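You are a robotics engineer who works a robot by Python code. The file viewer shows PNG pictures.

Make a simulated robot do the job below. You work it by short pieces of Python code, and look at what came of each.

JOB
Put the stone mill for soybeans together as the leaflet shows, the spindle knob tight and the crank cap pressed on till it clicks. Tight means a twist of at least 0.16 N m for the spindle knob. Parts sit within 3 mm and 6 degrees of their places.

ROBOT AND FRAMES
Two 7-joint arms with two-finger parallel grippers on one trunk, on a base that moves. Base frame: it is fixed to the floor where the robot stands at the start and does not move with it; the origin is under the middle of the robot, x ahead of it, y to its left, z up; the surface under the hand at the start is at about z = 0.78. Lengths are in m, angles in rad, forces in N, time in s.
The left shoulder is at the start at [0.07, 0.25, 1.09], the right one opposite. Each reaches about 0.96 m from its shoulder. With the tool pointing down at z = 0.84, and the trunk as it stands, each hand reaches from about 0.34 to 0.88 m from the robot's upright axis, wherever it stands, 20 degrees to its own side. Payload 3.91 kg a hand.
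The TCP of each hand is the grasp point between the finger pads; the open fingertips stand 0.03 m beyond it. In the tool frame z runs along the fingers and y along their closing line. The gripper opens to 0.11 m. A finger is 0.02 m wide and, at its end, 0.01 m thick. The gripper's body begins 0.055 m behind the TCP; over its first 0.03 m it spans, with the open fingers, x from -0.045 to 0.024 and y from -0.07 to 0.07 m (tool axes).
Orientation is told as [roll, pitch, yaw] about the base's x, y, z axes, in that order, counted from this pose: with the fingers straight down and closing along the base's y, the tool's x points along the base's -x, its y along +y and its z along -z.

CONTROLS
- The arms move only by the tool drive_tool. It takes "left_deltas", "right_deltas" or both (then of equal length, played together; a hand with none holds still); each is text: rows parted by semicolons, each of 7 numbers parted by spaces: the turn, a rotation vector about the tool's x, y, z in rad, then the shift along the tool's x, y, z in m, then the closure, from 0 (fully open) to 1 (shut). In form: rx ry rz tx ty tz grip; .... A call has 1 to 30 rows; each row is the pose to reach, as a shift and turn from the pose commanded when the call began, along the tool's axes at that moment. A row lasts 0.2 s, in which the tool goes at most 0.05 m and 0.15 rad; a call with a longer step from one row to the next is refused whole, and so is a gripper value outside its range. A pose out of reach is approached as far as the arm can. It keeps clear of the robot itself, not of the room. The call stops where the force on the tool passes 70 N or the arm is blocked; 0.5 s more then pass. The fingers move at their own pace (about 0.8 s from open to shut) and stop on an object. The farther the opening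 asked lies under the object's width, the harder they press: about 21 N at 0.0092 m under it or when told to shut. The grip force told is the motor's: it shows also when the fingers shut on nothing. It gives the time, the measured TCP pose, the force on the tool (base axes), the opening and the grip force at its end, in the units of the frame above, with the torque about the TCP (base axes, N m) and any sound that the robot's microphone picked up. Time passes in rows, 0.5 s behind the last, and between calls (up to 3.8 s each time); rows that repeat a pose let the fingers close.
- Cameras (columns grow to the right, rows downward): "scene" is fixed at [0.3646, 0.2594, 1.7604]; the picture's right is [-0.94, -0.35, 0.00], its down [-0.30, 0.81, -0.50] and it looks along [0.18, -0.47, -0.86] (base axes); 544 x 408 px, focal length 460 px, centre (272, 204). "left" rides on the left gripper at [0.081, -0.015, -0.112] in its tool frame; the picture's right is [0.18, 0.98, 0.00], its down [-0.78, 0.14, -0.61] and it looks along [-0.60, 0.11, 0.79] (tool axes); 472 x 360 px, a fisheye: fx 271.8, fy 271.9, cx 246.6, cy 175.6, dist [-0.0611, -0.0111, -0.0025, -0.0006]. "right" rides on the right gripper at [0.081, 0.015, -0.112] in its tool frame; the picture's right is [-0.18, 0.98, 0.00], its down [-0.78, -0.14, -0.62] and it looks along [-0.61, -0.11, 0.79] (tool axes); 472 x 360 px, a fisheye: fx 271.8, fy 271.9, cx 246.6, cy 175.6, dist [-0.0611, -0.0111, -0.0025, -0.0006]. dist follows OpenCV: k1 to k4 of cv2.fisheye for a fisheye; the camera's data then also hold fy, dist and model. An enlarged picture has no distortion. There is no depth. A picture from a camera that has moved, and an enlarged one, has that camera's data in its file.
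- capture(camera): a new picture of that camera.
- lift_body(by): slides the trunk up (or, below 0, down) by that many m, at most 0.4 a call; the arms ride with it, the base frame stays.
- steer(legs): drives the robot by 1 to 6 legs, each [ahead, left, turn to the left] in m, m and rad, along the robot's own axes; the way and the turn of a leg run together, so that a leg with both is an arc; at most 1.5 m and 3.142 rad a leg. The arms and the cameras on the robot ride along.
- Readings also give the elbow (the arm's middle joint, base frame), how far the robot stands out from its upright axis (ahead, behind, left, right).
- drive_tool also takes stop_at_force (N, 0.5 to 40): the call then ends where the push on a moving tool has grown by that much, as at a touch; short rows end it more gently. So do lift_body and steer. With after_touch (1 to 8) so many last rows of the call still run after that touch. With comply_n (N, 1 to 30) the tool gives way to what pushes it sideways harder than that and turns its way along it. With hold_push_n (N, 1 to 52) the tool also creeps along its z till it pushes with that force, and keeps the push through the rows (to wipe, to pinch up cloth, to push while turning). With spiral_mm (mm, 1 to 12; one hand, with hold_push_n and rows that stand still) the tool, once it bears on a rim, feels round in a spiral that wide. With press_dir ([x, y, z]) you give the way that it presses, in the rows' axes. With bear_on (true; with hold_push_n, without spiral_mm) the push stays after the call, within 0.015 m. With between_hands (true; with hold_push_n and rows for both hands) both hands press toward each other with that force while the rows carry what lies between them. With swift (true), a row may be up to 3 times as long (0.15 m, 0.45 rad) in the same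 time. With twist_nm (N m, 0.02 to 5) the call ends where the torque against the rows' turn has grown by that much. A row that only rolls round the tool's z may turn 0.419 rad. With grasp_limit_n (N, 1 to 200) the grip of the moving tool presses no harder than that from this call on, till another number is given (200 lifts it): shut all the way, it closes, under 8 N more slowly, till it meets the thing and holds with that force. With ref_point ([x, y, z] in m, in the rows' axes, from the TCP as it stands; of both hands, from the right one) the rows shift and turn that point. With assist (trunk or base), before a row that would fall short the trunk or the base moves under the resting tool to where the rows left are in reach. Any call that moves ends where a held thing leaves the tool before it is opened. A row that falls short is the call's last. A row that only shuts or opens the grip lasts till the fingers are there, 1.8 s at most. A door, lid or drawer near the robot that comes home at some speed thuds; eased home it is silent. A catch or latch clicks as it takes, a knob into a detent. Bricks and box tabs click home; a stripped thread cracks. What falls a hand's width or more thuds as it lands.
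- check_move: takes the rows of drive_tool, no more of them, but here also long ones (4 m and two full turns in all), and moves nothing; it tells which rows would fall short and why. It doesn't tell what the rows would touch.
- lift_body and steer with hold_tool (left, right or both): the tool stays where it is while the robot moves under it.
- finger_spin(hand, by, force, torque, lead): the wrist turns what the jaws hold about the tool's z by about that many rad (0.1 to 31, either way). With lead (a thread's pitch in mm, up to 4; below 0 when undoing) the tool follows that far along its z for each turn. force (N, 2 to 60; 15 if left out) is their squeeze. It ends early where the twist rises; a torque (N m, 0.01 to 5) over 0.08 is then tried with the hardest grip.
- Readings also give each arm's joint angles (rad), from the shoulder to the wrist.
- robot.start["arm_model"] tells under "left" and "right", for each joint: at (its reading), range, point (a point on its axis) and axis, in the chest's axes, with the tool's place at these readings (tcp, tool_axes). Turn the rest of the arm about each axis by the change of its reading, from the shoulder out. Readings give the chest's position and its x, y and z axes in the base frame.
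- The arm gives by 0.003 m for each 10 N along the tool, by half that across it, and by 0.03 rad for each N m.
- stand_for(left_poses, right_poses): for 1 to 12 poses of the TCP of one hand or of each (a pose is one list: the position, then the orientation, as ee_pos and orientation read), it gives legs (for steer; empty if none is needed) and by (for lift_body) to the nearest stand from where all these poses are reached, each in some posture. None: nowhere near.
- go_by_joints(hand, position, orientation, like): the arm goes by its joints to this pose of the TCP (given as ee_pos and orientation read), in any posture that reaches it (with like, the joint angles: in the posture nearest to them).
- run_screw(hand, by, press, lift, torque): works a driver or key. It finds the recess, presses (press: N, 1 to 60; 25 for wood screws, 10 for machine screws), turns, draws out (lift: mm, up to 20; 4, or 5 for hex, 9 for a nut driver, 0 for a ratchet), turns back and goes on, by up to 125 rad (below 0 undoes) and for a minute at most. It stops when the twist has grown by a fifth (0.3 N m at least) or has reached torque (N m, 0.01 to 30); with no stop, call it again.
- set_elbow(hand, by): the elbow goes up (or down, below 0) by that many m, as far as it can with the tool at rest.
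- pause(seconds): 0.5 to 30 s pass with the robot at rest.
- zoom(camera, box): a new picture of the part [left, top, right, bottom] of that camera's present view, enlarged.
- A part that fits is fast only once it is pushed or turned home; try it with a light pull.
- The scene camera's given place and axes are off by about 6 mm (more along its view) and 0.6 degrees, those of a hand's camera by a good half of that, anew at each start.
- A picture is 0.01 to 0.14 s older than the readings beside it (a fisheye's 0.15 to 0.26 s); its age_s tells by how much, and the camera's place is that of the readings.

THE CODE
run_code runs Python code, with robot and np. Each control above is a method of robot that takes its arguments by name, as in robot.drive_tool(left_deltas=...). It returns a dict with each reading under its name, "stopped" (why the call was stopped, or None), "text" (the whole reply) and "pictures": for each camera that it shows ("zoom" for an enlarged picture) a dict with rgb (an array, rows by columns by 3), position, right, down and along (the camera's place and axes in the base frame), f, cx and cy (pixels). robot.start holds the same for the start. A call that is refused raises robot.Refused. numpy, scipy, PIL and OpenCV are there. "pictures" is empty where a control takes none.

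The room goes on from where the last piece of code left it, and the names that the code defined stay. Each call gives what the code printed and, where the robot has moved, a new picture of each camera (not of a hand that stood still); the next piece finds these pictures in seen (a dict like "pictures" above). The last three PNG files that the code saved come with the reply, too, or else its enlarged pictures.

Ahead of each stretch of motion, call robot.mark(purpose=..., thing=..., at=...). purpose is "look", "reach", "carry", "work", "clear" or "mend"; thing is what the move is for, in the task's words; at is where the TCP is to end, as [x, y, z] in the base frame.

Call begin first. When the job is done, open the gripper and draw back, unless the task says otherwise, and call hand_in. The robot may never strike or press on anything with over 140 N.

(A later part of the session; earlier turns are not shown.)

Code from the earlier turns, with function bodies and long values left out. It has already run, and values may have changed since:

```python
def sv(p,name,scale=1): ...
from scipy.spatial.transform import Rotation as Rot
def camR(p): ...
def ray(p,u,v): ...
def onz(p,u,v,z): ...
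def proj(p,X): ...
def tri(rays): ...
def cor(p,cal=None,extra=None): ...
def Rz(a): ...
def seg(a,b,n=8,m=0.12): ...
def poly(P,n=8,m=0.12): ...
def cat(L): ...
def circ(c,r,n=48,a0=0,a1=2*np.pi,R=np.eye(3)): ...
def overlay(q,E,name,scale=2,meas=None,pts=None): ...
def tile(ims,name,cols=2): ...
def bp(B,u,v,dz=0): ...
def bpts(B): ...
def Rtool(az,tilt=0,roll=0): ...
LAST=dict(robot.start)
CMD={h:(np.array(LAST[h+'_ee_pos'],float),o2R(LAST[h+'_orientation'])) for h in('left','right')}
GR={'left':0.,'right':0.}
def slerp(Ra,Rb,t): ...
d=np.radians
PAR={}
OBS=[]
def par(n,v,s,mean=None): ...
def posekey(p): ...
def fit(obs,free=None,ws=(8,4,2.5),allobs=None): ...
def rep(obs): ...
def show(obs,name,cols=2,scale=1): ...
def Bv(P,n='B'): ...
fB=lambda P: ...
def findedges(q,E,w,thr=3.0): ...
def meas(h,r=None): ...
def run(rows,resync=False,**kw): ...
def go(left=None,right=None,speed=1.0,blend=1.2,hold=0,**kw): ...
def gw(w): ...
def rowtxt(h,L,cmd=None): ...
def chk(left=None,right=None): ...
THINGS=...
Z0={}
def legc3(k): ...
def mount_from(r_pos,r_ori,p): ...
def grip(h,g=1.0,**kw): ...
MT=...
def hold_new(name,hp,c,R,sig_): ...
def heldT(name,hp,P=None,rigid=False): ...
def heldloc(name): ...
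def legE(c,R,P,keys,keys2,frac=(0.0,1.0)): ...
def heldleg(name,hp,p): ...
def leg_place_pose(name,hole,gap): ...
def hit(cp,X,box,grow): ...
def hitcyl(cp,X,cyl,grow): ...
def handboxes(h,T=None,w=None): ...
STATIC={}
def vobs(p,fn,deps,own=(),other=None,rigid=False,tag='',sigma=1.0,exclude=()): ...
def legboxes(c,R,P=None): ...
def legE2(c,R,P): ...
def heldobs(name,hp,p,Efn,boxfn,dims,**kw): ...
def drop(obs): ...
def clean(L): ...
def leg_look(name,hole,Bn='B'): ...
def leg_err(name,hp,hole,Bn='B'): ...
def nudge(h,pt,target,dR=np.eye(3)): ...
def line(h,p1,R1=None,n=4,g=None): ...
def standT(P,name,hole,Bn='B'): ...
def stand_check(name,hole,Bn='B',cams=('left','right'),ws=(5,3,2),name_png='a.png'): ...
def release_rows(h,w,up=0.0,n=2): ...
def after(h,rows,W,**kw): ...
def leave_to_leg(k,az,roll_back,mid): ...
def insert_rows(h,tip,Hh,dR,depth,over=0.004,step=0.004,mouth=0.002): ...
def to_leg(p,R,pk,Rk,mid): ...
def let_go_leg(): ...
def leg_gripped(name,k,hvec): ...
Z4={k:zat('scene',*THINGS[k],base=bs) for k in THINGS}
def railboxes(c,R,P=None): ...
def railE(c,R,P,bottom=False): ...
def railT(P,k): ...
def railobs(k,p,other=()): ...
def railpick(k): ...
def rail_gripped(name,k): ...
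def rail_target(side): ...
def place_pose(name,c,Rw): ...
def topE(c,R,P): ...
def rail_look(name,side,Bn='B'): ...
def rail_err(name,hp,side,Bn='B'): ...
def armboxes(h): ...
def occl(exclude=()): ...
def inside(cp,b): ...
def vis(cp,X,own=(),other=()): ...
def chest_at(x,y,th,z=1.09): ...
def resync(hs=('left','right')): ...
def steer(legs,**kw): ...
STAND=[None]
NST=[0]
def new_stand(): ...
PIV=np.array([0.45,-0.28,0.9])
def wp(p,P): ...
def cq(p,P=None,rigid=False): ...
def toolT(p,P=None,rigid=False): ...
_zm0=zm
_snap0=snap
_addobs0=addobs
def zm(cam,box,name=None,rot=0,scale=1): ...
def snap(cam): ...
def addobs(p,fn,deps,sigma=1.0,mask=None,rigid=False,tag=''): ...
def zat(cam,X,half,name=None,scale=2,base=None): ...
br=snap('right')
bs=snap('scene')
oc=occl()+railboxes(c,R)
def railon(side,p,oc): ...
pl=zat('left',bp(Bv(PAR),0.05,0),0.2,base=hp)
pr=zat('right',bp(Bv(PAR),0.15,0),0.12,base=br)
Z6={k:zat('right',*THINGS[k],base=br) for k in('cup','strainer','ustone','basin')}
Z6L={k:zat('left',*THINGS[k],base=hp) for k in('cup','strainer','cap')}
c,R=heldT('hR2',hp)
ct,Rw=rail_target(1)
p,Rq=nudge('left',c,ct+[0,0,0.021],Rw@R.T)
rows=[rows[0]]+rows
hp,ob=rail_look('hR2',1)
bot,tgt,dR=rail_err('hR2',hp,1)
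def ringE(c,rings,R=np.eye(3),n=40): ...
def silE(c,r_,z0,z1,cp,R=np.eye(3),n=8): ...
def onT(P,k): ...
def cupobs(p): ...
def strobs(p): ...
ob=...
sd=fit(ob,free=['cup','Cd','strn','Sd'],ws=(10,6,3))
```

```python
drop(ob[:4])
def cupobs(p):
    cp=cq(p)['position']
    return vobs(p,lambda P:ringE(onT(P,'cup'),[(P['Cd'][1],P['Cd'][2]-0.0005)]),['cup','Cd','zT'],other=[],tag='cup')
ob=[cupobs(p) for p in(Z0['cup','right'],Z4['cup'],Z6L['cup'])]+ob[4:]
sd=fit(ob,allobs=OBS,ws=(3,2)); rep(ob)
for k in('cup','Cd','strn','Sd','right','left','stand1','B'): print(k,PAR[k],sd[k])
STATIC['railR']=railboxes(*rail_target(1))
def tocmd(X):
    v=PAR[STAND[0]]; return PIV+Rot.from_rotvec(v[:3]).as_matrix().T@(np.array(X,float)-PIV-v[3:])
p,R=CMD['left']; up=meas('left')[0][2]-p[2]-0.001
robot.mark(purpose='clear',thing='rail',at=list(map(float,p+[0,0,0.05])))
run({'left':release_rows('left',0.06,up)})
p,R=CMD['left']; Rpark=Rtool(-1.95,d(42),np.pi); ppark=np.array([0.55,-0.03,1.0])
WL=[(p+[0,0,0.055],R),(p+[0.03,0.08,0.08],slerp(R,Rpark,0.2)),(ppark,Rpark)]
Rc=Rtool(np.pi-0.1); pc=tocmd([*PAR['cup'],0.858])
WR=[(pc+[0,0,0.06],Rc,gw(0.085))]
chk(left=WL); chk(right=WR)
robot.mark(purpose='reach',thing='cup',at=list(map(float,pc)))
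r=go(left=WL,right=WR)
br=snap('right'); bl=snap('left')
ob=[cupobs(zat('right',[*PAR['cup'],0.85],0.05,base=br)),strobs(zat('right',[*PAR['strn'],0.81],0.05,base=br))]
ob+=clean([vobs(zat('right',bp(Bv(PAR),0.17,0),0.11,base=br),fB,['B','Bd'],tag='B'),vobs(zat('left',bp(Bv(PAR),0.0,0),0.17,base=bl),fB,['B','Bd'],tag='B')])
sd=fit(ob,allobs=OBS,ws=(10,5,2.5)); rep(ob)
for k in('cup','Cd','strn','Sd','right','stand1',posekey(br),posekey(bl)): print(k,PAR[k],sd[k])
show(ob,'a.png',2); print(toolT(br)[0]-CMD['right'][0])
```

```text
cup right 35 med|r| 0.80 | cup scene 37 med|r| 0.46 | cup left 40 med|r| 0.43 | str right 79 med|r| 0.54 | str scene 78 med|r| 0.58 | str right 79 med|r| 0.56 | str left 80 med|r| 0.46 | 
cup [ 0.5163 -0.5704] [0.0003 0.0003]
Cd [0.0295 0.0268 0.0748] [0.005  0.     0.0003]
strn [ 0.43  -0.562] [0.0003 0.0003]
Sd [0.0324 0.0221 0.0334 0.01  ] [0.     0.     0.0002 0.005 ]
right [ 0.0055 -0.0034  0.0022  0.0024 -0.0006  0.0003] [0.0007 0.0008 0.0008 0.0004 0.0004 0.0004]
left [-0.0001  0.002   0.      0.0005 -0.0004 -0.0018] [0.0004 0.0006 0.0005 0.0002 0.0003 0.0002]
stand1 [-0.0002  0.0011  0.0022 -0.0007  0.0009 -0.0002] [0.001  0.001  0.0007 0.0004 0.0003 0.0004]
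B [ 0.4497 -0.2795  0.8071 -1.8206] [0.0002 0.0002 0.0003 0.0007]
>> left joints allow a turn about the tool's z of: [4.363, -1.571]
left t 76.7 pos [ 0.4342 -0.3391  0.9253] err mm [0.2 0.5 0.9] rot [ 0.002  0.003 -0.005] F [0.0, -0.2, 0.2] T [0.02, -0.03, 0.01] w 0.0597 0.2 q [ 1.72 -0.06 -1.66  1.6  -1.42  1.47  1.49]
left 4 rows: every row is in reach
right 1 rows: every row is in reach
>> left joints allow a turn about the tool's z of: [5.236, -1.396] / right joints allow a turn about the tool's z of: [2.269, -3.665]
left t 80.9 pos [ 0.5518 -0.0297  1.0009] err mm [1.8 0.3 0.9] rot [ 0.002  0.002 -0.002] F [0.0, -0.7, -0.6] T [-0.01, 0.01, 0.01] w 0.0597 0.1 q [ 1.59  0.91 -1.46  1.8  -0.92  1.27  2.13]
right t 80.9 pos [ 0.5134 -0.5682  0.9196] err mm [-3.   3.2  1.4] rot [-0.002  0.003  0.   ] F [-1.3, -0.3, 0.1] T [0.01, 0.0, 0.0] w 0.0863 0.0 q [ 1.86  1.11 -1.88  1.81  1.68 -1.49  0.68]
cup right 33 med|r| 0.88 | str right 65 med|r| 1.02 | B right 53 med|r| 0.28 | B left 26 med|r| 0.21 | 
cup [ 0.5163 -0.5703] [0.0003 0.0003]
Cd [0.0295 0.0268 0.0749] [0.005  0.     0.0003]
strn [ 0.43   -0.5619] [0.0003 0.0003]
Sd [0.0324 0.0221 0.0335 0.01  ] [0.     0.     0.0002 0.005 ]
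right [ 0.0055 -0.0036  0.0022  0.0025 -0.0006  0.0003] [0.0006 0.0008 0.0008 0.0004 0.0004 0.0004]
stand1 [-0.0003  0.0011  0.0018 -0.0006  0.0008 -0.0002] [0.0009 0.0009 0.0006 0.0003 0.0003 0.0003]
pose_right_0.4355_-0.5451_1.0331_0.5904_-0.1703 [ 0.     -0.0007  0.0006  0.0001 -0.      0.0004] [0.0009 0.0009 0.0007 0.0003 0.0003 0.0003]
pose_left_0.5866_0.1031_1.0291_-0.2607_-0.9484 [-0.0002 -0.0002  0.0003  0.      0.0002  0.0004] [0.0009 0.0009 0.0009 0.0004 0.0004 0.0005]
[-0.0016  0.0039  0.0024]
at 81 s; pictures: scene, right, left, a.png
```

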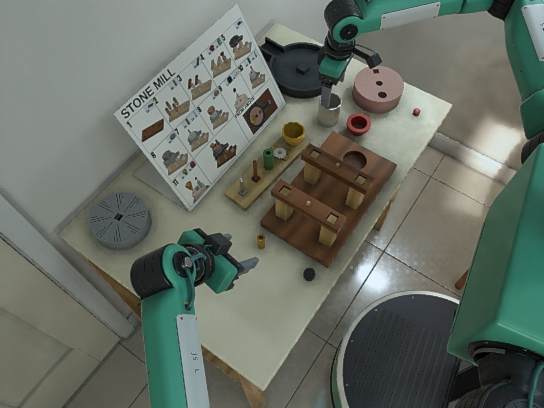

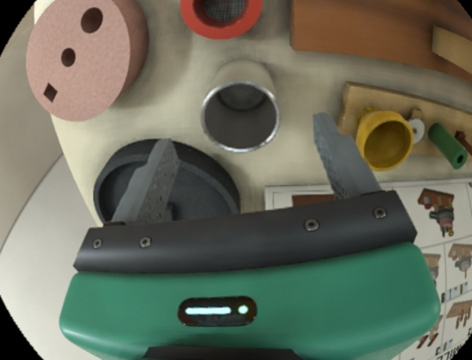

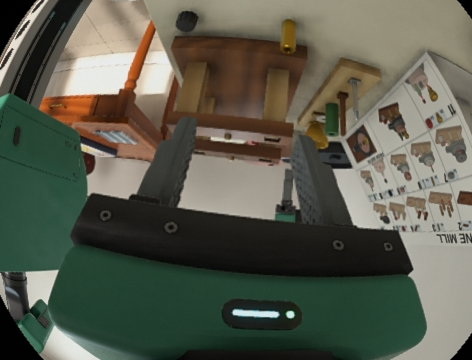

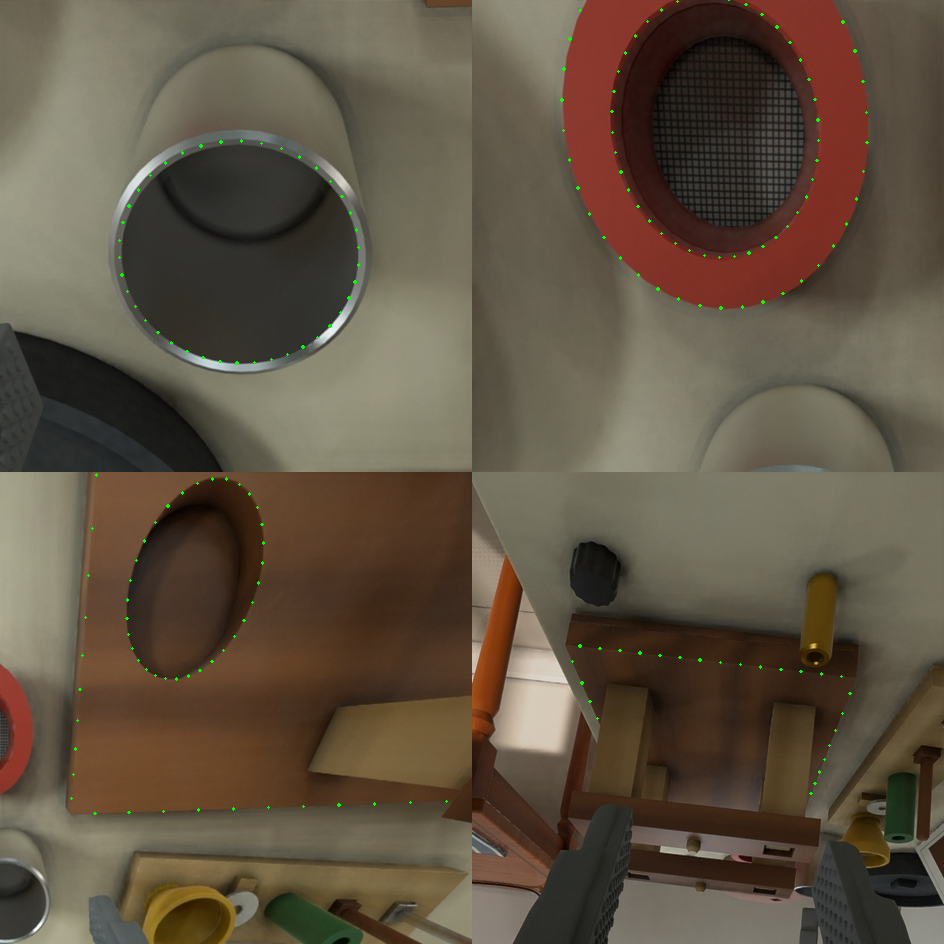

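```python
BIAS={}; RB_={}
def setbias(hp):
    h=hp['cam']; tp,tR=toolT(hp); BIAS[h]=tp-CMD[h][0]; RB_[h]=tR@CMD[h][1].T
def cmdp(h,X): return np.array(X,float)-BIAS[h]
setbias(br); setbias(bl)
pc=np.r_[PAR['cup'],0.858]
r=go(right=[(cmdp('right',pc),Rc)],speed=0.6)
r=grip('right')
def round_gripped(name,h,c):
    hp=snap(h); tp,tR=toolT(hp); y=tR[:,1]; c=np.array(c,float); c=c-y*(y@(c-tp))
    z=np.array([0,0,1.]); z=z-y*(y@z); z/=np.linalg.norm(z)
    hold_new(name,hp,c,np.c_[np.cross(y,z),y,z],[0.005,0.01,0.0001,0.001,0.0004,0.0012]); return hp
hp=round_gripped('hCup','right',onT(PAR,'cup')); setbias(hp); print(BIAS)
def place_round(name,X,R=None):
    """tool pose that has the held round part upright with its origin at X; tool yaw as in R"""
    h=HAND[name]; cl,Rl=heldloc(name); R=CMD[h][1] if R is None else R
    a=R@Rl[:,2]; dR=Rot.from_rotvec(np.cross(a,[0,0,1.])).as_matrix(); R=dR@R
    return np.array(X)-R@cl,R
HAND={'hCup':'right'}
pk=bpts(Bv(PAR))['pock']; pq,Rq=place_round('hCup',pk+[0,0,0.006])
p,R=CMD['right']; W=[(p+[0,0,0.055],R),(cmdp('right',pq)+[0,0,0.025],Rq),(cmdp('right',pq),Rq)]
robot.mark(purpose='carry',thing='cup',at=list(map(float,pq-[0,0,0.024])))
r=go(right=W,speed=0.8)
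hp=snap('right'); c,R=heldT('hCup',hp); pz=zat('right',c+[0,0,0.035],0.06,base=hp); ps=zat('scene',c+[0,0,0.03],0.06)
tile([overlay(cq(pz),cat([ringE(c,[(0.0295,0.002),(0.0268,0.0745)],R),circ(pk,0.0304)]),None,1),overlay(cq(ps),cat([ringE(c,[(0.0295,0.002),(0.0268,0.0745)],R),circ(pk,0.0304)]),None,1)],'a.png')
print(c-pk)
```

```text
>> right joints allow a turn about the tool's z of: [2.269, -3.665]
right t 82.3 pos [ 0.5153 -0.5711  0.8576] err mm [-2.6  3.1  2. ] rot [-0.002  0.003  0.   ] F [0.4, 0.6, -0.1] T [-0.01, 0.01, -0.03] w 0.0863 0.0 q [ 1.78  1.1  -1.94  1.8   1.62 -1.37  0.68]
>> right joints allow a turn about the tool's z of: [2.269, -3.665]
right t 83.4 pos [ 0.516  -0.572   0.8586] err mm [-1.9  2.2  3. ] rot [-0.002  0.003  0.   ] F [0.4, 0.0, 0.1] T [0.01, 0.0, 0.02] w 0.0576 20.6 q [ 1.78  1.1  -1.94  1.8   1.62 -1.37  0.68]
in hand [0.     0.     0.0803]
{'right': array([-0.0012,  0.0041,  0.0038]), 'left': array([-0.0006,  0.0026, -0.0002])}
>> right joints allow a turn about the tool's z of: [1.745, -4.014]
right t 85.6 pos [ 0.4083 -0.4456  0.8905] err mm [-1.   2.8  1. ] rot [0. 0. 0.] F [-0.2, 0.1, -0.4] T [-0.01, 0.02, 0.01] w 0.0576 20.4 q [ 1.82  1.09 -1.89  2.24  1.6  -1.43  1.13]
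[0.0005 0.0003 0.006 ]
at 86 s; pictures: scene, right, a.png
```

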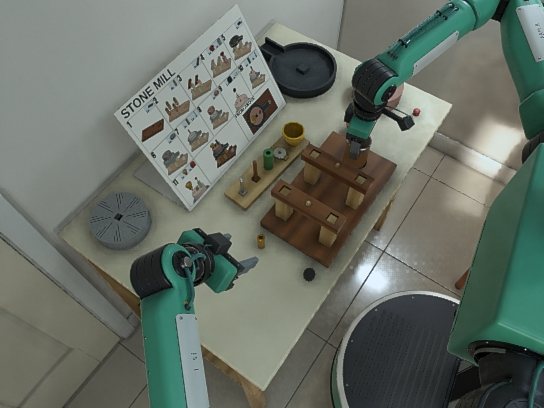

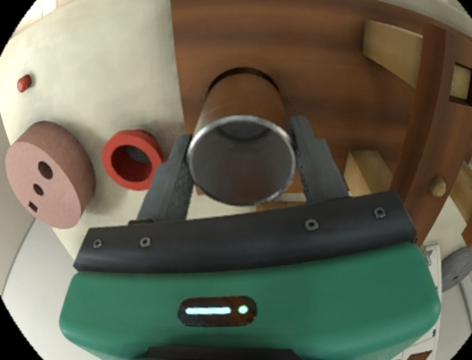

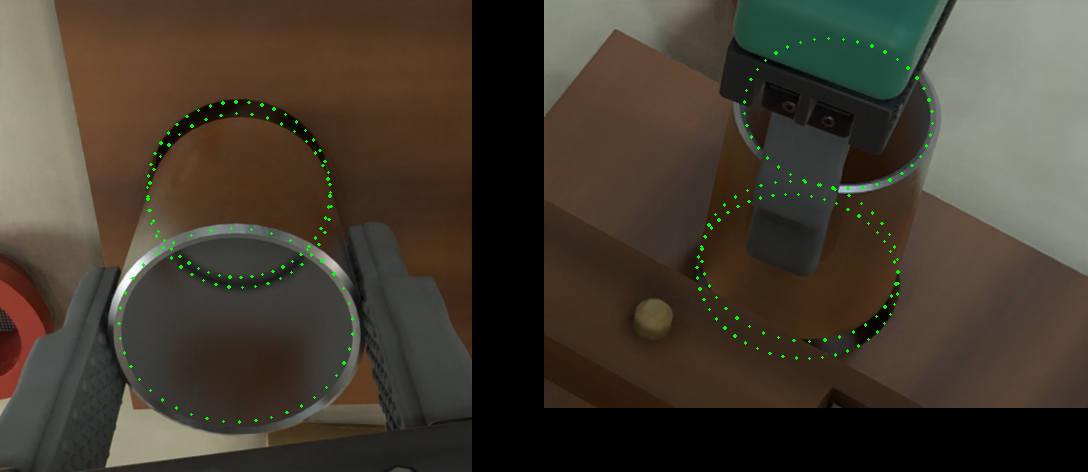

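```python
def down_rows(h,dist,step=0.004,shift=(0,0,0)):
    p,R=CMD[h]; p=p+shift; n=int(np.ceil(dist/step)); return [(p-[0,0,dist*k/n],R,GR[h]) for k in range(1,n+1)]
z0=meas('right')[0][2]
r=run({'right':down_rows('right',0.032,0.005,(-0.0005,-0.0003,0))},stop_at_force=6)
print('sank',z0-meas('right')[0][2]); hp=snap('right'); c,R=heldT('hCup',hp); print(c-pk)
```

```text
>> right joints allow a turn about the tool's z of: [1.745, -4.014] / stopped in row 7 (right hand): the force on the tool changed by as much as was asked; the commanded pose now lies on the row's line, as far along as the tool got
right t 87.5 pos [ 0.407  -0.4463  0.8679] err mm [-1.8  2.4 10.4] rot [-0.    -0.002  0.   ] F [-0.2, 0.6, -0.4] T [0.0, -0.02, 0.01] w 0.0576 20.8 q [ 1.8   1.09 -1.94  2.24  1.55 -1.38  1.14]
STOPPED stopped in row 7 (right hand): the force on the tool changed by as much as was asked; the commanded pose now lies on the row's line, as far along as the tool got
sank 0.022599999999999953
[-0.0011 -0.0018 -0.0176]
at 88 s; pictures: scene, right
```

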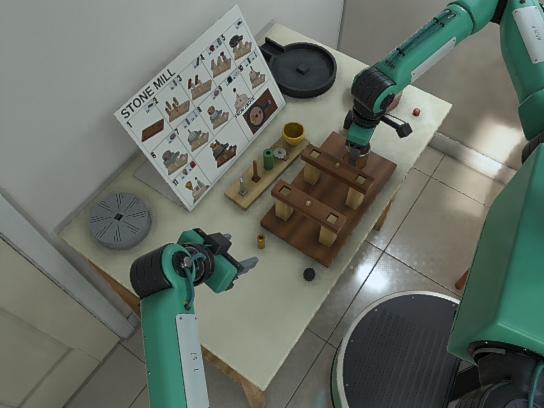

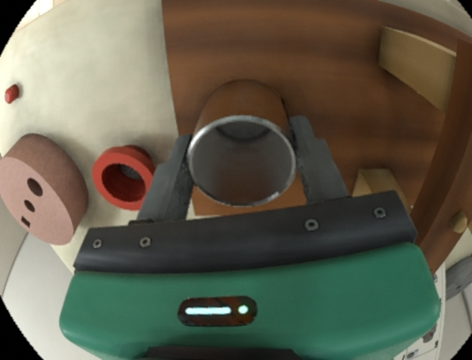

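```python
setbias(hp)
robot.mark(purpose='clear',thing='cup',at=list(map(float,CMD['right'][0]+[0,0,0.05])))
run({'right':release_rows('right',0.08)})
p,R=CMD['right']; ps_=np.r_[PAR['strn'],0.828]; Rs=Rtool(np.pi-0.1)
W=[(p+[0,0,0.05],R),(cmdp('right',ps_)+[0,0.01,0.085],Rs),(cmdp('right',ps_)+[0,0,0.04],Rs),(cmdp('right',ps_),Rs)]
robot.mark(purpose='reach',thing='strainer',at=list(map(float,ps_)))
r=go(right=W,speed=0.8)
hp=snap('right'); print('tcp err',toolT(hp)[0]-ps_)
if not r['stopped'] and np.linalg.norm(toolT(hp)[0]-ps_)<0.004:
    r=grip('right'); hp=round_gripped('hStr','right',onT(PAR,'strn')); HAND['hStr']='right'; setbias(hp)
    def strE(c,R,P): return ringE(c,[(P['Sd'][0],P['Sd'][2]),(P['Sd'][1],P['Sd'][2])],R)
    o=heldobs('hStr',hp,zat('right',onT(PAR,'strn')+[0,0,0.03],0.045,base=hp),strE,lambda c,R:[],['Sd'])
    fit([o],free=['hStr'],ws=(8,4,2)); rep([o]); print(PAR['hStr'])
    # the cup where it now stands
    par('cup2',[*pk[:2],pk[2]-0.018],[0.002,0.002,0.003])
    f=lambda P:ringE(P['cup2'],[(P['Cd'][1],P['Cd'][2]-0.0005)])
    ob=clean([vobs(p_,f,['cup2','Cd'],tag='cup2') for p_ in(zat('scene',pk+[0,0,0.04],0.06),zat('right',pk+[0,0,0.055],0.05,base=hp),zat('left',pk+[0,0,0.05],0.05))])
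    sd=fit(ob,free=['cup2'],ws=(6,3)); rep(ob); print(PAR['cup2']-pk,sd); show([o]+ob,'a.png',2)
```

```text
>> right joints allow a turn about the tool's z of: [1.745, -4.014]
right t 88.9 pos [ 0.4067 -0.4462  0.8662] err mm [-0.3  0.1 -1.7] rot [0.    0.002 0.002] F [0.2, 0.6, 0.6] T [-0.01, 0.02, 0.0] w 0.0795 0.0 q [ 1.8   1.09 -1.94  2.24  1.55 -1.38  1.14]
>> right joints allow a turn about the tool's z of: [2.094, -3.665]
right t 91.1 pos [ 0.4295 -0.5619  0.8244] err mm [-0.5  0.2 -1.7] rot [ 0.     0.005 -0.   ] F [-0.6, 0.1, 0.8] T [-0.01, 0.04, 0.01] w 0.0795 0.1 q [ 1.74  1.27 -1.98  2.05  1.5  -1.33  0.79]
tcp err [-0.0006  0.0011 -0.0019]
>> right joints allow a turn about the tool's z of: [2.094, -3.665]
right t 92.1 pos [ 0.4303 -0.562   0.8235] err mm [ 0.3  0.1 -2.6] rot [ 0.001  0.006 -0.001] F [0.1, -1.1, -0.4] T [-0.01, -0.03, 0.02] w 0.0625 21.0 q [ 1.74  1.26 -1.98  2.05  1.5  -1.33  0.78]
in hand [ 0.0001 -0.      0.0462]
hStr right 75 med|r| 0.75 | 
[-0.0013 -0.0057 -0.     -0.0002  0.      0.0009]
cup2 scene 40 med|r| 0.59 | cup2 right 40 med|r| 0.68 | 
[-0.001  -0.0006 -0.0175] {'cup2': array([0.0001, 0.0001, 0.0001])}
at 92 s; pictures: scene, right, a.png
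```

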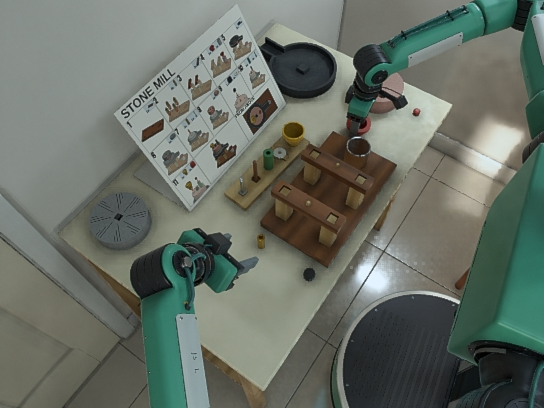

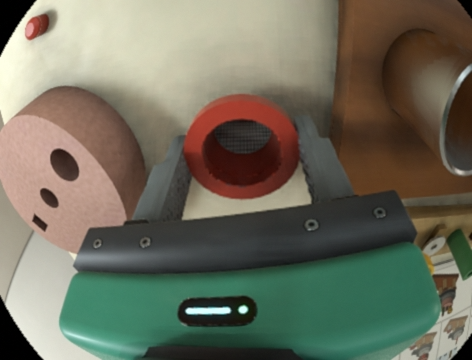

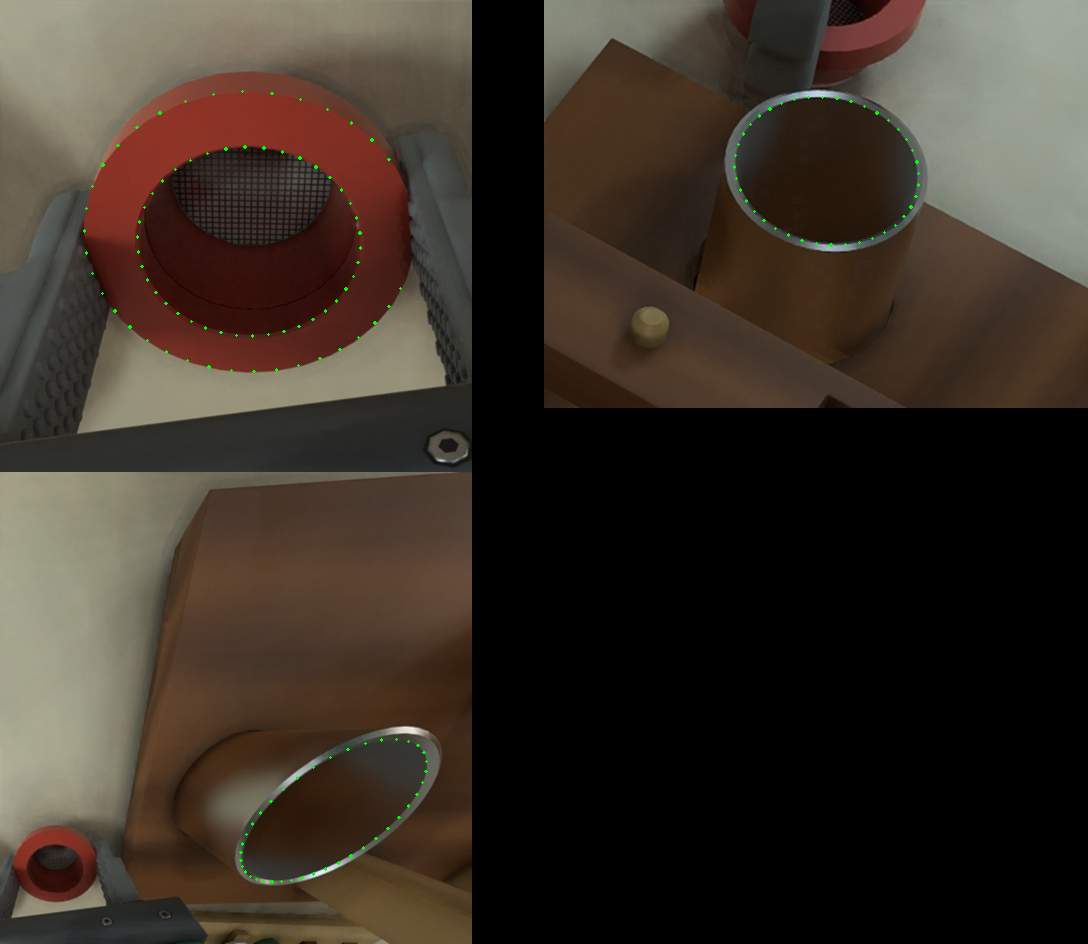

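```python
ctop=PAR['cup2']+[0,0,0.075]; pq,Rq=place_round('hStr',ctop+[0,0,0.002])
p,R=CMD['right']; W=[(p+[0,0,0.085],R),(p+[0,0.02,0.11],R),(cmdp('right',pq)+[0,0,0.022],Rq),(cmdp('right',pq),Rq)]
robot.mark(purpose='carry',thing='strainer',at=list(map(float,pq-[0,0,0.025])))
r=go(right=W,speed=0.8)
hp=snap('right'); c,R=heldT('hStr',hp); print(c-ctop)
if np.linalg.norm((c-ctop)[:2])<0.003:
    z0=meas('right')[0][2]
    r=run({'right':down_rows('right',0.032,0.005,np.r_[(ctop-c)[:2],0])},stop_at_force=6)
    print('sank',z0-meas('right')[0][2]); hp=snap('right'); c,R=heldT('hStr',hp); print(c-ctop)
zat('scene',ctop,0.06,'a.png',scale=1);
```

```text
>> right joints allow a turn about the tool's z of: [1.92, -4.014]
right t 94.0 pos [ 0.4063 -0.4458  0.9141] err mm [-0.3  1.3 -0.3] rot [ 0.002  0.008 -0.001] F [-0.6, -1.2, -0.5] T [0.0, 0.02, -0.02] w 0.0625 21.0 q [ 1.88  1.09 -1.88  2.24  1.67 -1.46  1.12]
[-0.001  -0.0001  0.0038]
>> right joints allow a turn about the tool's z of: [1.745, -4.014] / stopped in row 7 (right hand): the force on the tool changed by as much as was asked; the commanded pose now lies on the row's line, as far along as the tool got
right t 96.2 pos [ 0.4074 -0.446   0.8862] err mm [-0.3  1.   3.8] rot [ 0.002  0.008 -0.001] F [0.4, 0.2, -0.9] T [0.04, 0.05, -0.04] w 0.0624 21.1 q [ 1.82  1.09 -1.9   2.23  1.61 -1.42  1.13]
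STOPPED stopped in row 7 (right hand): the force on the tool changed by as much as was asked; the commanded pose now lies on the row's line, as far along as the tool got
sank 0.027900000000000036
[ 0.0004 -0.0006 -0.0244]
at 96 s; pictures: scene, right, a.png
```

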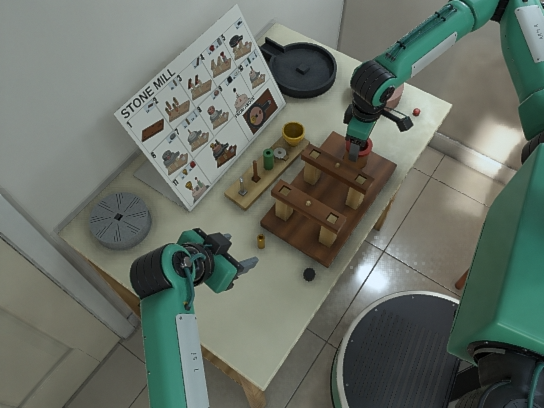

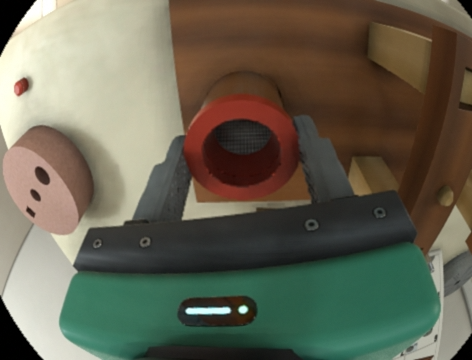

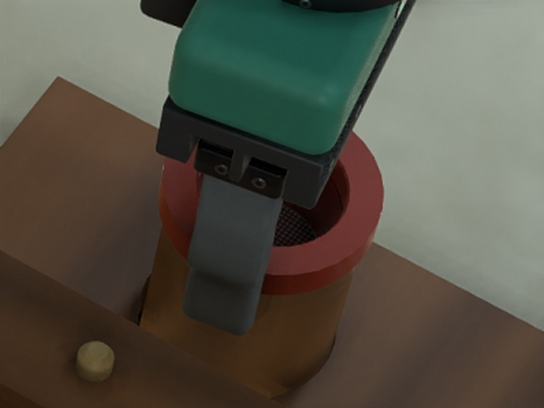

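```python
setbias(hp)
zb=zat('scene',[0.645,-0.715,0.8],0.035); zb2=zat('scene',[0.74,-0.745,0.8],0.06)
sv(zb,'a.png',1.5); sv(zb2,'b.png',1.5); sv(Z6['basin'],'c.png',2)
```

```text
at 96 s; pictures: a.png, b.png, c.png
```

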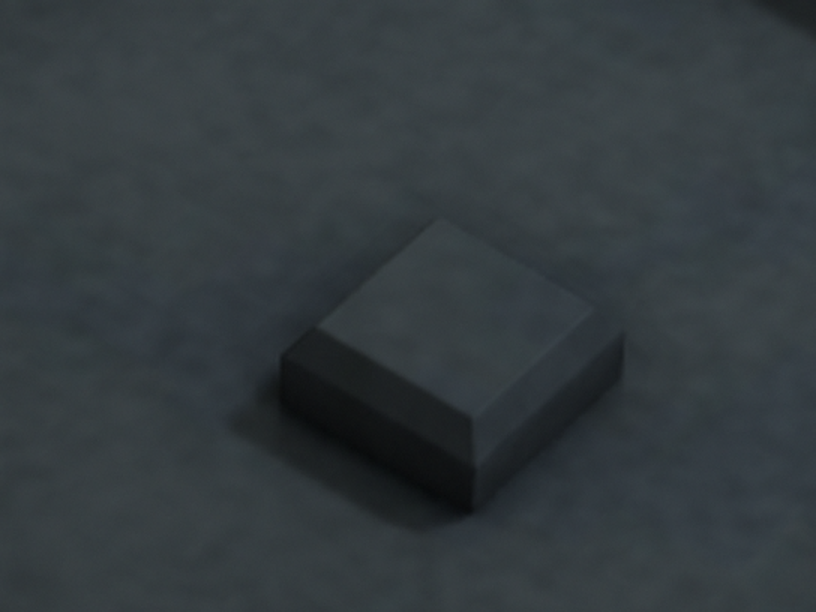

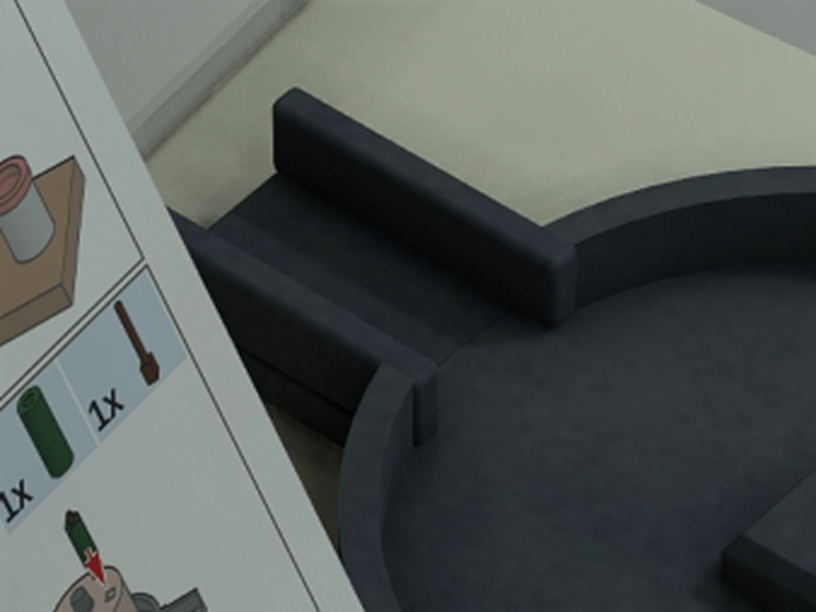

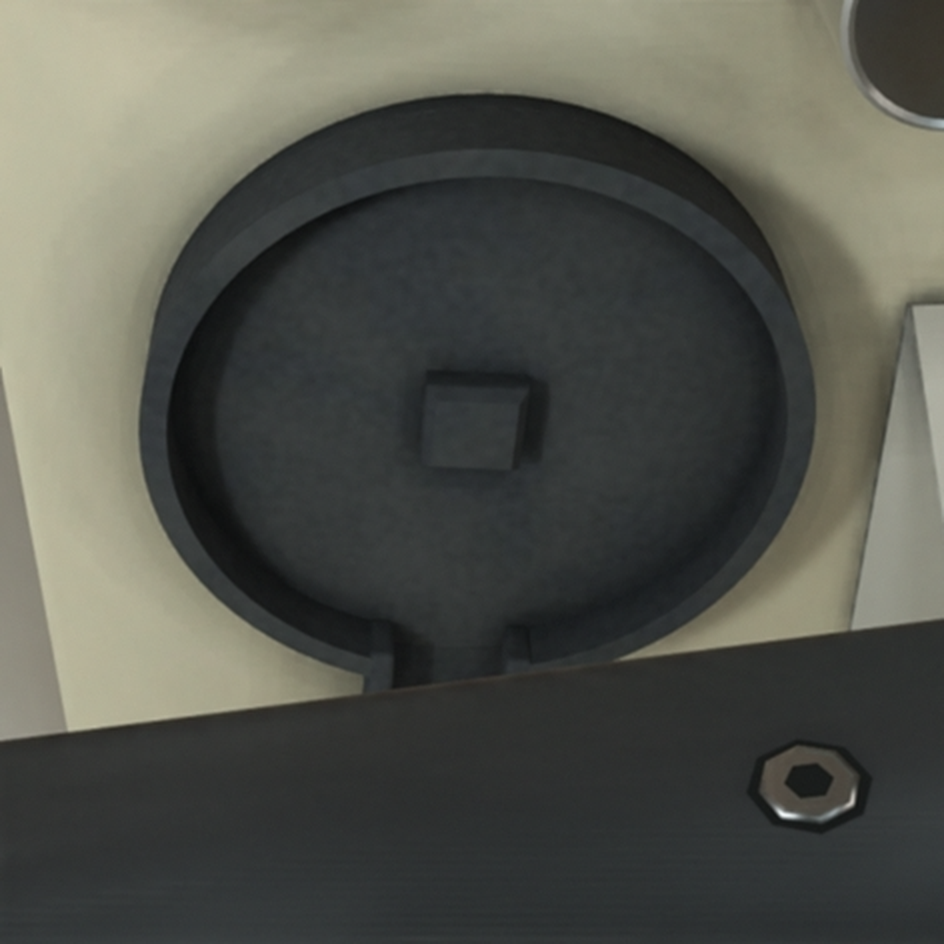

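```python
a=tri([ray(cq(zb),456/1.5,317/1.5),ray(cq(Z6['basin']),470/2,434/2)]); print(a)
q=cq(zb); top=np.array([onz(q,u/1.5,v/1.5,a[0][2]) for u,v in[(441,217),(594,309),(473,417),(317,327)]]); print(top,np.linalg.norm(top-np.roll(top,1,0),axis=1))
yaw=np.arctan2(*(top[0]-top[1]+top[3]-top[2])[[1,0]]); print(yaw)
# Nd: Rout,Rin,H,floor,boss top half,boss half,boss top z,boss wall z,spout half outer,spout half inner,spout length
par('Nd',[0.1,0.091,0.04,0.018,0.0125,0.0155,a[0][2]-PAR['zT'][0],0.026,0.027,0.019,0.165],0.01); par('basin',[*a[0][:2],yaw],0.05)
def basinE(c,R,P,spout=True):
    D=P['Nd']; L=[circ(c+R[:,2]*D[2],D[0],70,0.33,2*np.pi-0.3,R),circ(c+R[:,2]*D[2],D[1],70,0.36,2*np.pi-0.3,R),circ(c+R[:,2]*0.0,D[0],50,0.33,2*np.pi-0.3,R),circ(c+R[:,2]*D[3],D[1],50,0.4,2*np.pi-0.4,R)]
    for hf,z in((D[4],D[6]),(D[5],D[7]),(D[5],D[3])):
        L.append(poly([c+R@[sx*hf,sy*hf,z] for sx,sy in[(1,1),(-1,1),(-1,-1),(1,-1)]],7,0.15))
    for s_ in(1,-1):
        L.append(seg(c+R@[0.102,s_*D[8],D[2]-0.0005],c+R@[D[10]-0.003,s_*D[8],D[2]-0.0005],8)); L.append(seg(c+R@[0.102,s_*D[9],D[2]-0.0005],c+R@[D[10]-0.003,s_*D[9],D[2]-0.0005],8))
    return cat(L)
def basin_vis(c,R,cp,X):
    D=PAR['Nd']; Xl=(X-c)@R; cl=R.T@(cp-c); ok=np.ones(len(X),bool)
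    t=np.linspace(0.002,0.6,400); V=cl-Xl; V/=np.linalg.norm(V,axis=1)[:,None]
    Pp=Xl[:,None,:]+(t*0.25+0.0008)[None,:,None]*V[:,None,:]; r_=np.hypot(Pp[...,0],Pp[...,1]); z=Pp[...,2]; e=0.0002
    solid=(r_<D[0]-e)&(z>e)&((z<D[3]-e)|((r_>D[1]+e)&(z<D[2]-e)))
    m=np.maximum(abs(Pp[...,0]),abs(Pp[...,1])); solid|=(z>e)&(z<D[6]-e)&(m<np.interp(z,[D[7],D[6]],[D[5],D[4]])-e)
    solid|=(Pp[...,0]>0.09)&(Pp[...,0]<D[10])&(abs(Pp[...,1])<D[8]-e)&(z>e)&((z<D[3])|((abs(Pp[...,1])>D[9]+e)&(z<D[2]-0.001)))
    return ~solid.any(1)
def basinobs(p,Tfn,deps,other=(),rigid=False,sigma=1.0):
    cp=cq(p,rigid=rigid)['position']; c,R=Tfn(PAR); m=basin_vis(c,R,cp,basinE(c,R,PAR)[0])
    def f(P):
        X,T=basinE(*Tfn(P),P); return X[m],T[m]
    return vobs(p,f,deps+['Nd'],other=other,rigid=rigid,tag='basin',sigma=sigma)
fb=lambda P:(onT(P,'basin'),Rz(P['basin'][2]))
_fe=findedges
def findedges(q,E,w,thr=1.2): return _fe(q,E,w,thr)
pics=[Z4['basin'],Z6['basin'],zb,zb2]
def own_hand(p): return handboxes(p['cam'],toolT(p),0.11) if p['cam']!='scene' else []
for ws in((12,8),(5,3,2)):
    ob=[basinobs(p,fb,['basin','zT'],other=own_hand(p)) for p in pics]
    sd=fit(ob,free=['basin','Nd'],ws=ws); 
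    if ws[0]==12: drop(ob)
rep(ob); print(PAR['basin'],PAR['Nd'],sd['Nd']); show(ob,'a.png',2)
```

```text
(array([ 0.6377, -0.7124,  0.8028]), [0.6, 0.6])
[[ 0.6453 -0.7283  0.8028]
 [ 0.6229 -0.7201  0.8028]
 [ 0.6308 -0.6978  0.8028]
 [ 0.6534 -0.7055  0.8028]] [0.0242 0.0239 0.0236 0.0238]
-0.33966720938198186
basin scene 228 med|r| 0.48 | basin right 154 med|r| 0.83 | basin scene 59 med|r| 0.58 | basin scene 63 med|r| 0.52 | 
[ 0.6377 -0.7121 -0.3575] [0.0988 0.093  0.0352 0.0198 0.0121 0.0144 0.0244 0.0273 0.0258 0.0186 0.1658] [0.0001 0.0001 0.0001 0.0001 0.     0.0001 0.0001 0.0001 0.0002 0.0001 0.01  ]
at 96 s; pictures: a.png
```

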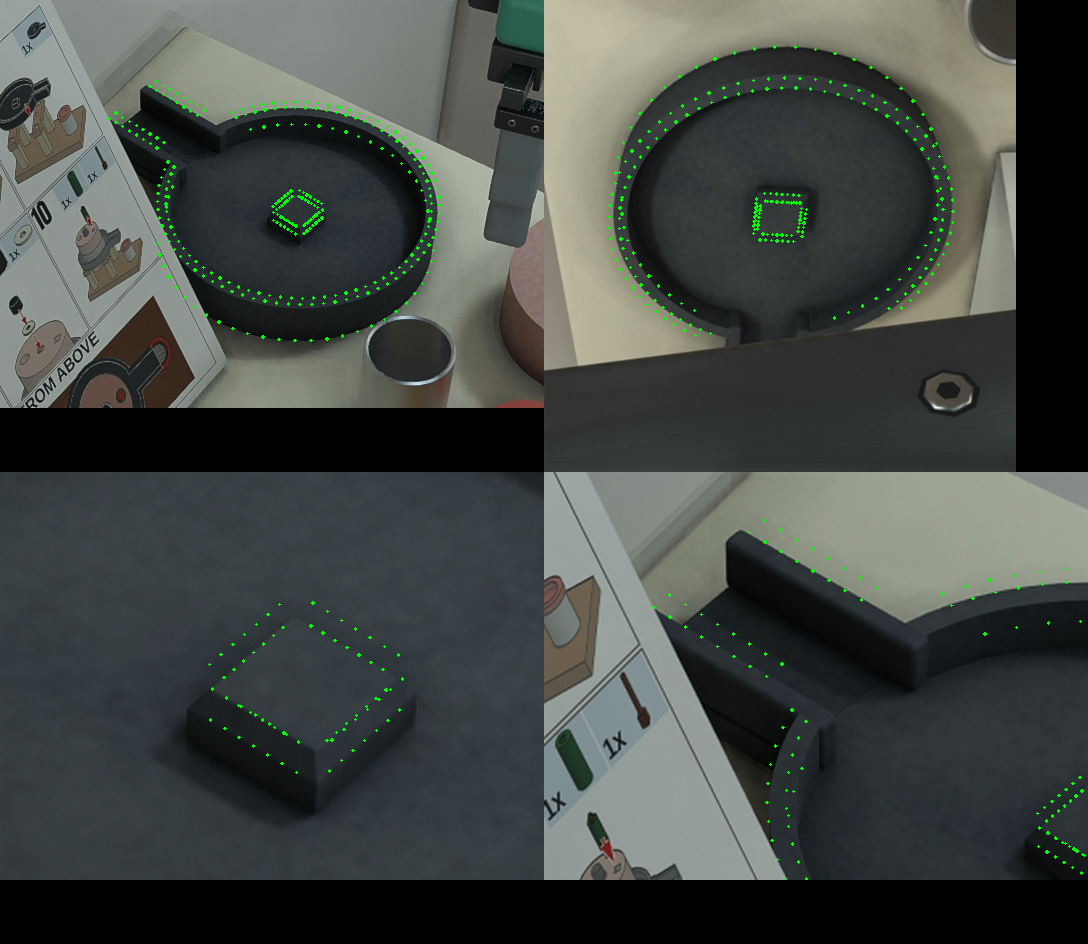

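```python
drop(ob)
c0_=np.array([0.6377,-0.7121]); 
def zon(q,u,v,xy):
    o,d_=ray(q,u,v); t=((np.array(xy)-o[:2])@d_[:2])/(d_[:2]@d_[:2]); return o[2]+t*d_[2]-PAR['zT'][0]
q=cq(zb); corner=c0_+(Rz(-0.34)@[-0.015,0.015,0])[:2]
print('wall top',zon(q,474/1.5,467/1.5,corner),'floor',zon(q,474/1.5,513/1.5,corner))
par('Nd',[0.098,0.090,0.032,0.012,0.012,0.015,0.024,0.020,0.025,0.017,0.165],0.003); par('basin',[*c0_,-0.34],0.05)
ob=[basinobs(p,fb,['basin','zT'],other=own_hand(p)) for p in pics]
sd=fit(ob,free=['basin','Nd'],ws=(5,4,3,2)); rep(ob); print(PAR['basin'],PAR['Nd'],sd['Nd']); show(ob,'a.png',2)
```

```text
wall top 0.020724229335788102 floor 0.013254339626093459
basin scene 276 med|r| 0.19 | basin right 236 med|r| 0.44 | basin scene 57 med|r| 0.28 | basin scene 97 med|r| 0.40 | 
[ 0.6375 -0.711  -0.3356] [0.098  0.0899 0.0315 0.0134 0.012  0.0147 0.0255 0.0213 0.0256 0.0187 0.165 ] [0.0001 0.0001 0.0001 0.0001 0.     0.     0.0001 0.0001 0.0001 0.0001 0.003 ]
at 96 s; pictures: a.png
```

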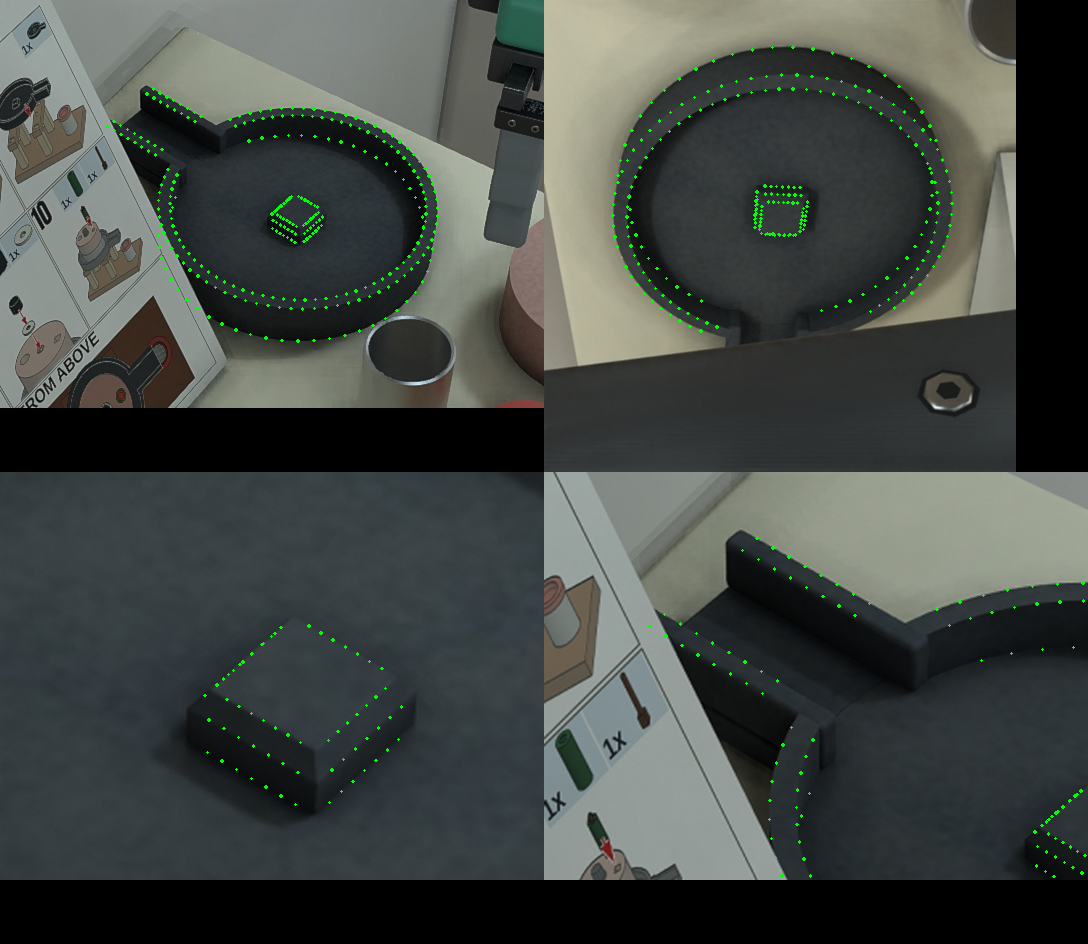

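```python
robot.mark(purpose='clear',thing='strainer',at=list(map(float,CMD['right'][0]+[0,0,0.05])))
STATIC['cup']=[(PAR['cup2'],0.0325,0.79,0.874)]
Rb=Rtool(PAR['basin'][2]-np.pi/2); pb=np.r_[PAR['basin'][:2],PAR['zT'][0]+PAR['Nd'][3]+0.03]
p,R=CMD['right']
W=[(p+[0,0,0.045],R),(p+[0.05,-0.06,0.06],slerp(R,Rb,0.2)),(cmdp('right',pb)+[0,0,0.07],Rb,gw(0.046)),(cmdp('right',pb)+[0,0,0.025],Rb)]
ct,Rw=bp(Bv(PAR),0,0,0.105),Rz(PAR['B'][3]); Rq=Rtool(PAR['B'][3]-np.pi/2)
chk(right=W+[(pb,Rb),(pb+[-0.02,0,0.17],Rb),([0.52,-0.55,1.0],slerp(Rb,Rq,0.5)),(ct+[0,0,0.08],Rq),(ct+[0,0,0.04],Rq)])
run({'right':release_rows('right',0.082)})
robot.mark(purpose='reach',thing='basin',at=list(map(float,pb)))
r=go(right=W)
hp=snap('right'); setbias(hp)
pics=[zat('right',onT(PAR,'basin')+[0,0,0.02],0.04,base=hp),zat('right',onT(PAR,'basin')+[0,0,0.02],0.13,base=hp)]
ob=[basinobs(p,fb,['basin','zT'],other=occl()) for p in pics]
sd=fit(ob,allobs=OBS,ws=(6,4,2)); rep(ob); print(PAR['basin'],PAR['Nd'],PAR[posekey(hp)],PAR['zT']); show(ob,'a.png',2); setbias(hp); print(toolT(hp)[0]-pb)
```

```text
right 10 rows: every row is in reach
>> right joints allow a turn about the tool's z of: [1.745, -4.014]
right t 97.0 pos [ 0.407  -0.4458  0.8864] err mm [-0.4  0.2  0.2] rot [0. 0. 0.] F [0.2, -0.5, -0.4] T [0.01, 0.0, 0.01] w 0.0814 0.0 q [ 1.82  1.09 -1.9   2.24  1.61 -1.42  1.13]
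>> right joints allow a turn about the tool's z of: [4.189, -1.745]
right t 100.3 pos [ 0.6378 -0.7113  0.8477] err mm [0.8 0.1 1.2] rot [ 0.001 -0.001 -0.001] F [0.5, 0.3, 0.3] T [0.02, 0.0, 0.0] w 0.0455 0.2 q [ 1.63  0.91 -1.84  1.09  1.7  -1.39 -1.17]
basin right 67 med|r| 0.78 | basin right 202 med|r| 0.20 | 
[ 0.6375 -0.711  -0.334 ] [0.0979 0.0899 0.0315 0.0134 0.0121 0.0147 0.0253 0.0212 0.0257 0.0186 0.165 ] [ 0.0005 -0.0002  0.0002  0.0004 -0.0006  0.0002] [0.7792]
[0.0005 0.0006 0.0256]
at 100 s; pictures: scene, right, a.png
```

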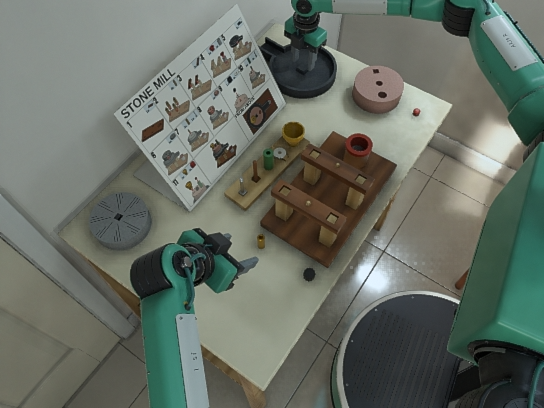

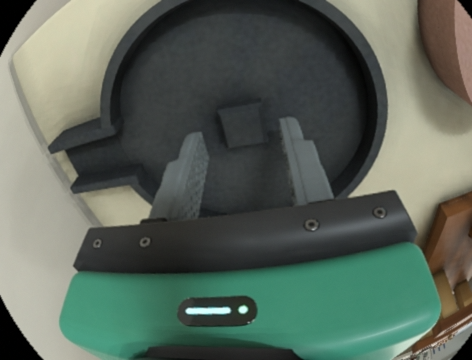

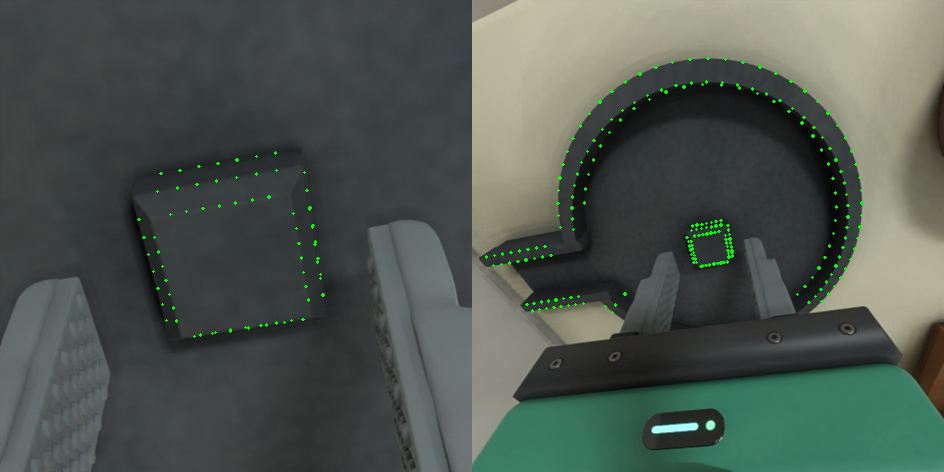

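```python
e=toolT(hp)[0]-pb; p,R=CMD['right']; p=p-[e[0],e[1],0]
rows=[(p-[0,0,z],R,GR['right']) for z in(0.005,0.01,0.015,0.02,0.023,0.025,0.027,0.029,0.031)]
r=run({'right':rows},stop_at_force=3)
hp=snap('right'); print('tcp at touch',toolT(hp)[0]-pb)
r=grip('right')
hp=snap('right'); tp,tR=toolT(hp); print('tcp',tp-pb); setbias(hp)
c,Rr=fb(PAR); y=tR[:,1]*np.sign(tR[:,1]@Rr[:,0]); z=np.array([0,0,1.]); z=z-y*(y@z); z/=np.linalg.norm(z); c=c-y*(y@(c+[0,0,0.018]-tp))
hold_new('hBas',hp,c,np.c_[y,np.cross(z,y),z],[0.03,0.03,0.008,0.001,0.0006,0.002]); HAND['hBas']='right'
F0=np.array(LAST['right_force']); print(F0)
```

```text
>> right joints allow a turn about the tool's z of: [4.189, -1.745] / stopped in row 8 (right hand): the force on the tool changed by as much as was asked; the commanded pose now lies on the row's line, as far along as the tool got
right t 102.3 pos [ 0.6374 -0.7124  0.8236] err mm [ 0.9 -0.4  8.1] rot [-0.    -0.003 -0.001] F [-0.3, -0.9, 1.3] T [-0.03, 0.03, -0.03] w 0.0456 0.0 q [ 1.59  0.91 -1.83  1.08  1.7  -1.35 -1.18]
STOPPED stopped in row 8 (right hand): the force on the tool changed by as much as was asked; the commanded pose now lies on the row's line, as far along as the tool got
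tcp at touch [-0.0004 -0.0005  0.0025]
>> right joints allow a turn about the tool's z of: [4.189, -1.745]
right t 102.8 pos [ 0.6378 -0.7137  0.8235] err mm [ 0.4 -1.3 -0.1] rot [0.001 0.004 0.   ] F [0.7, -1.3, 1.2] T [-0.04, -0.01, 0.03] w 0.0298 21.0 q [ 1.59  0.9  -1.83  1.07  1.7  -1.36 -1.18]
tcp [0.0004 0.0001 0.004 ]
in hand [0.0003 0.     0.0474]
[ 0.7 -1.3  1.2]
at 103 s; pictures: scene, right
```

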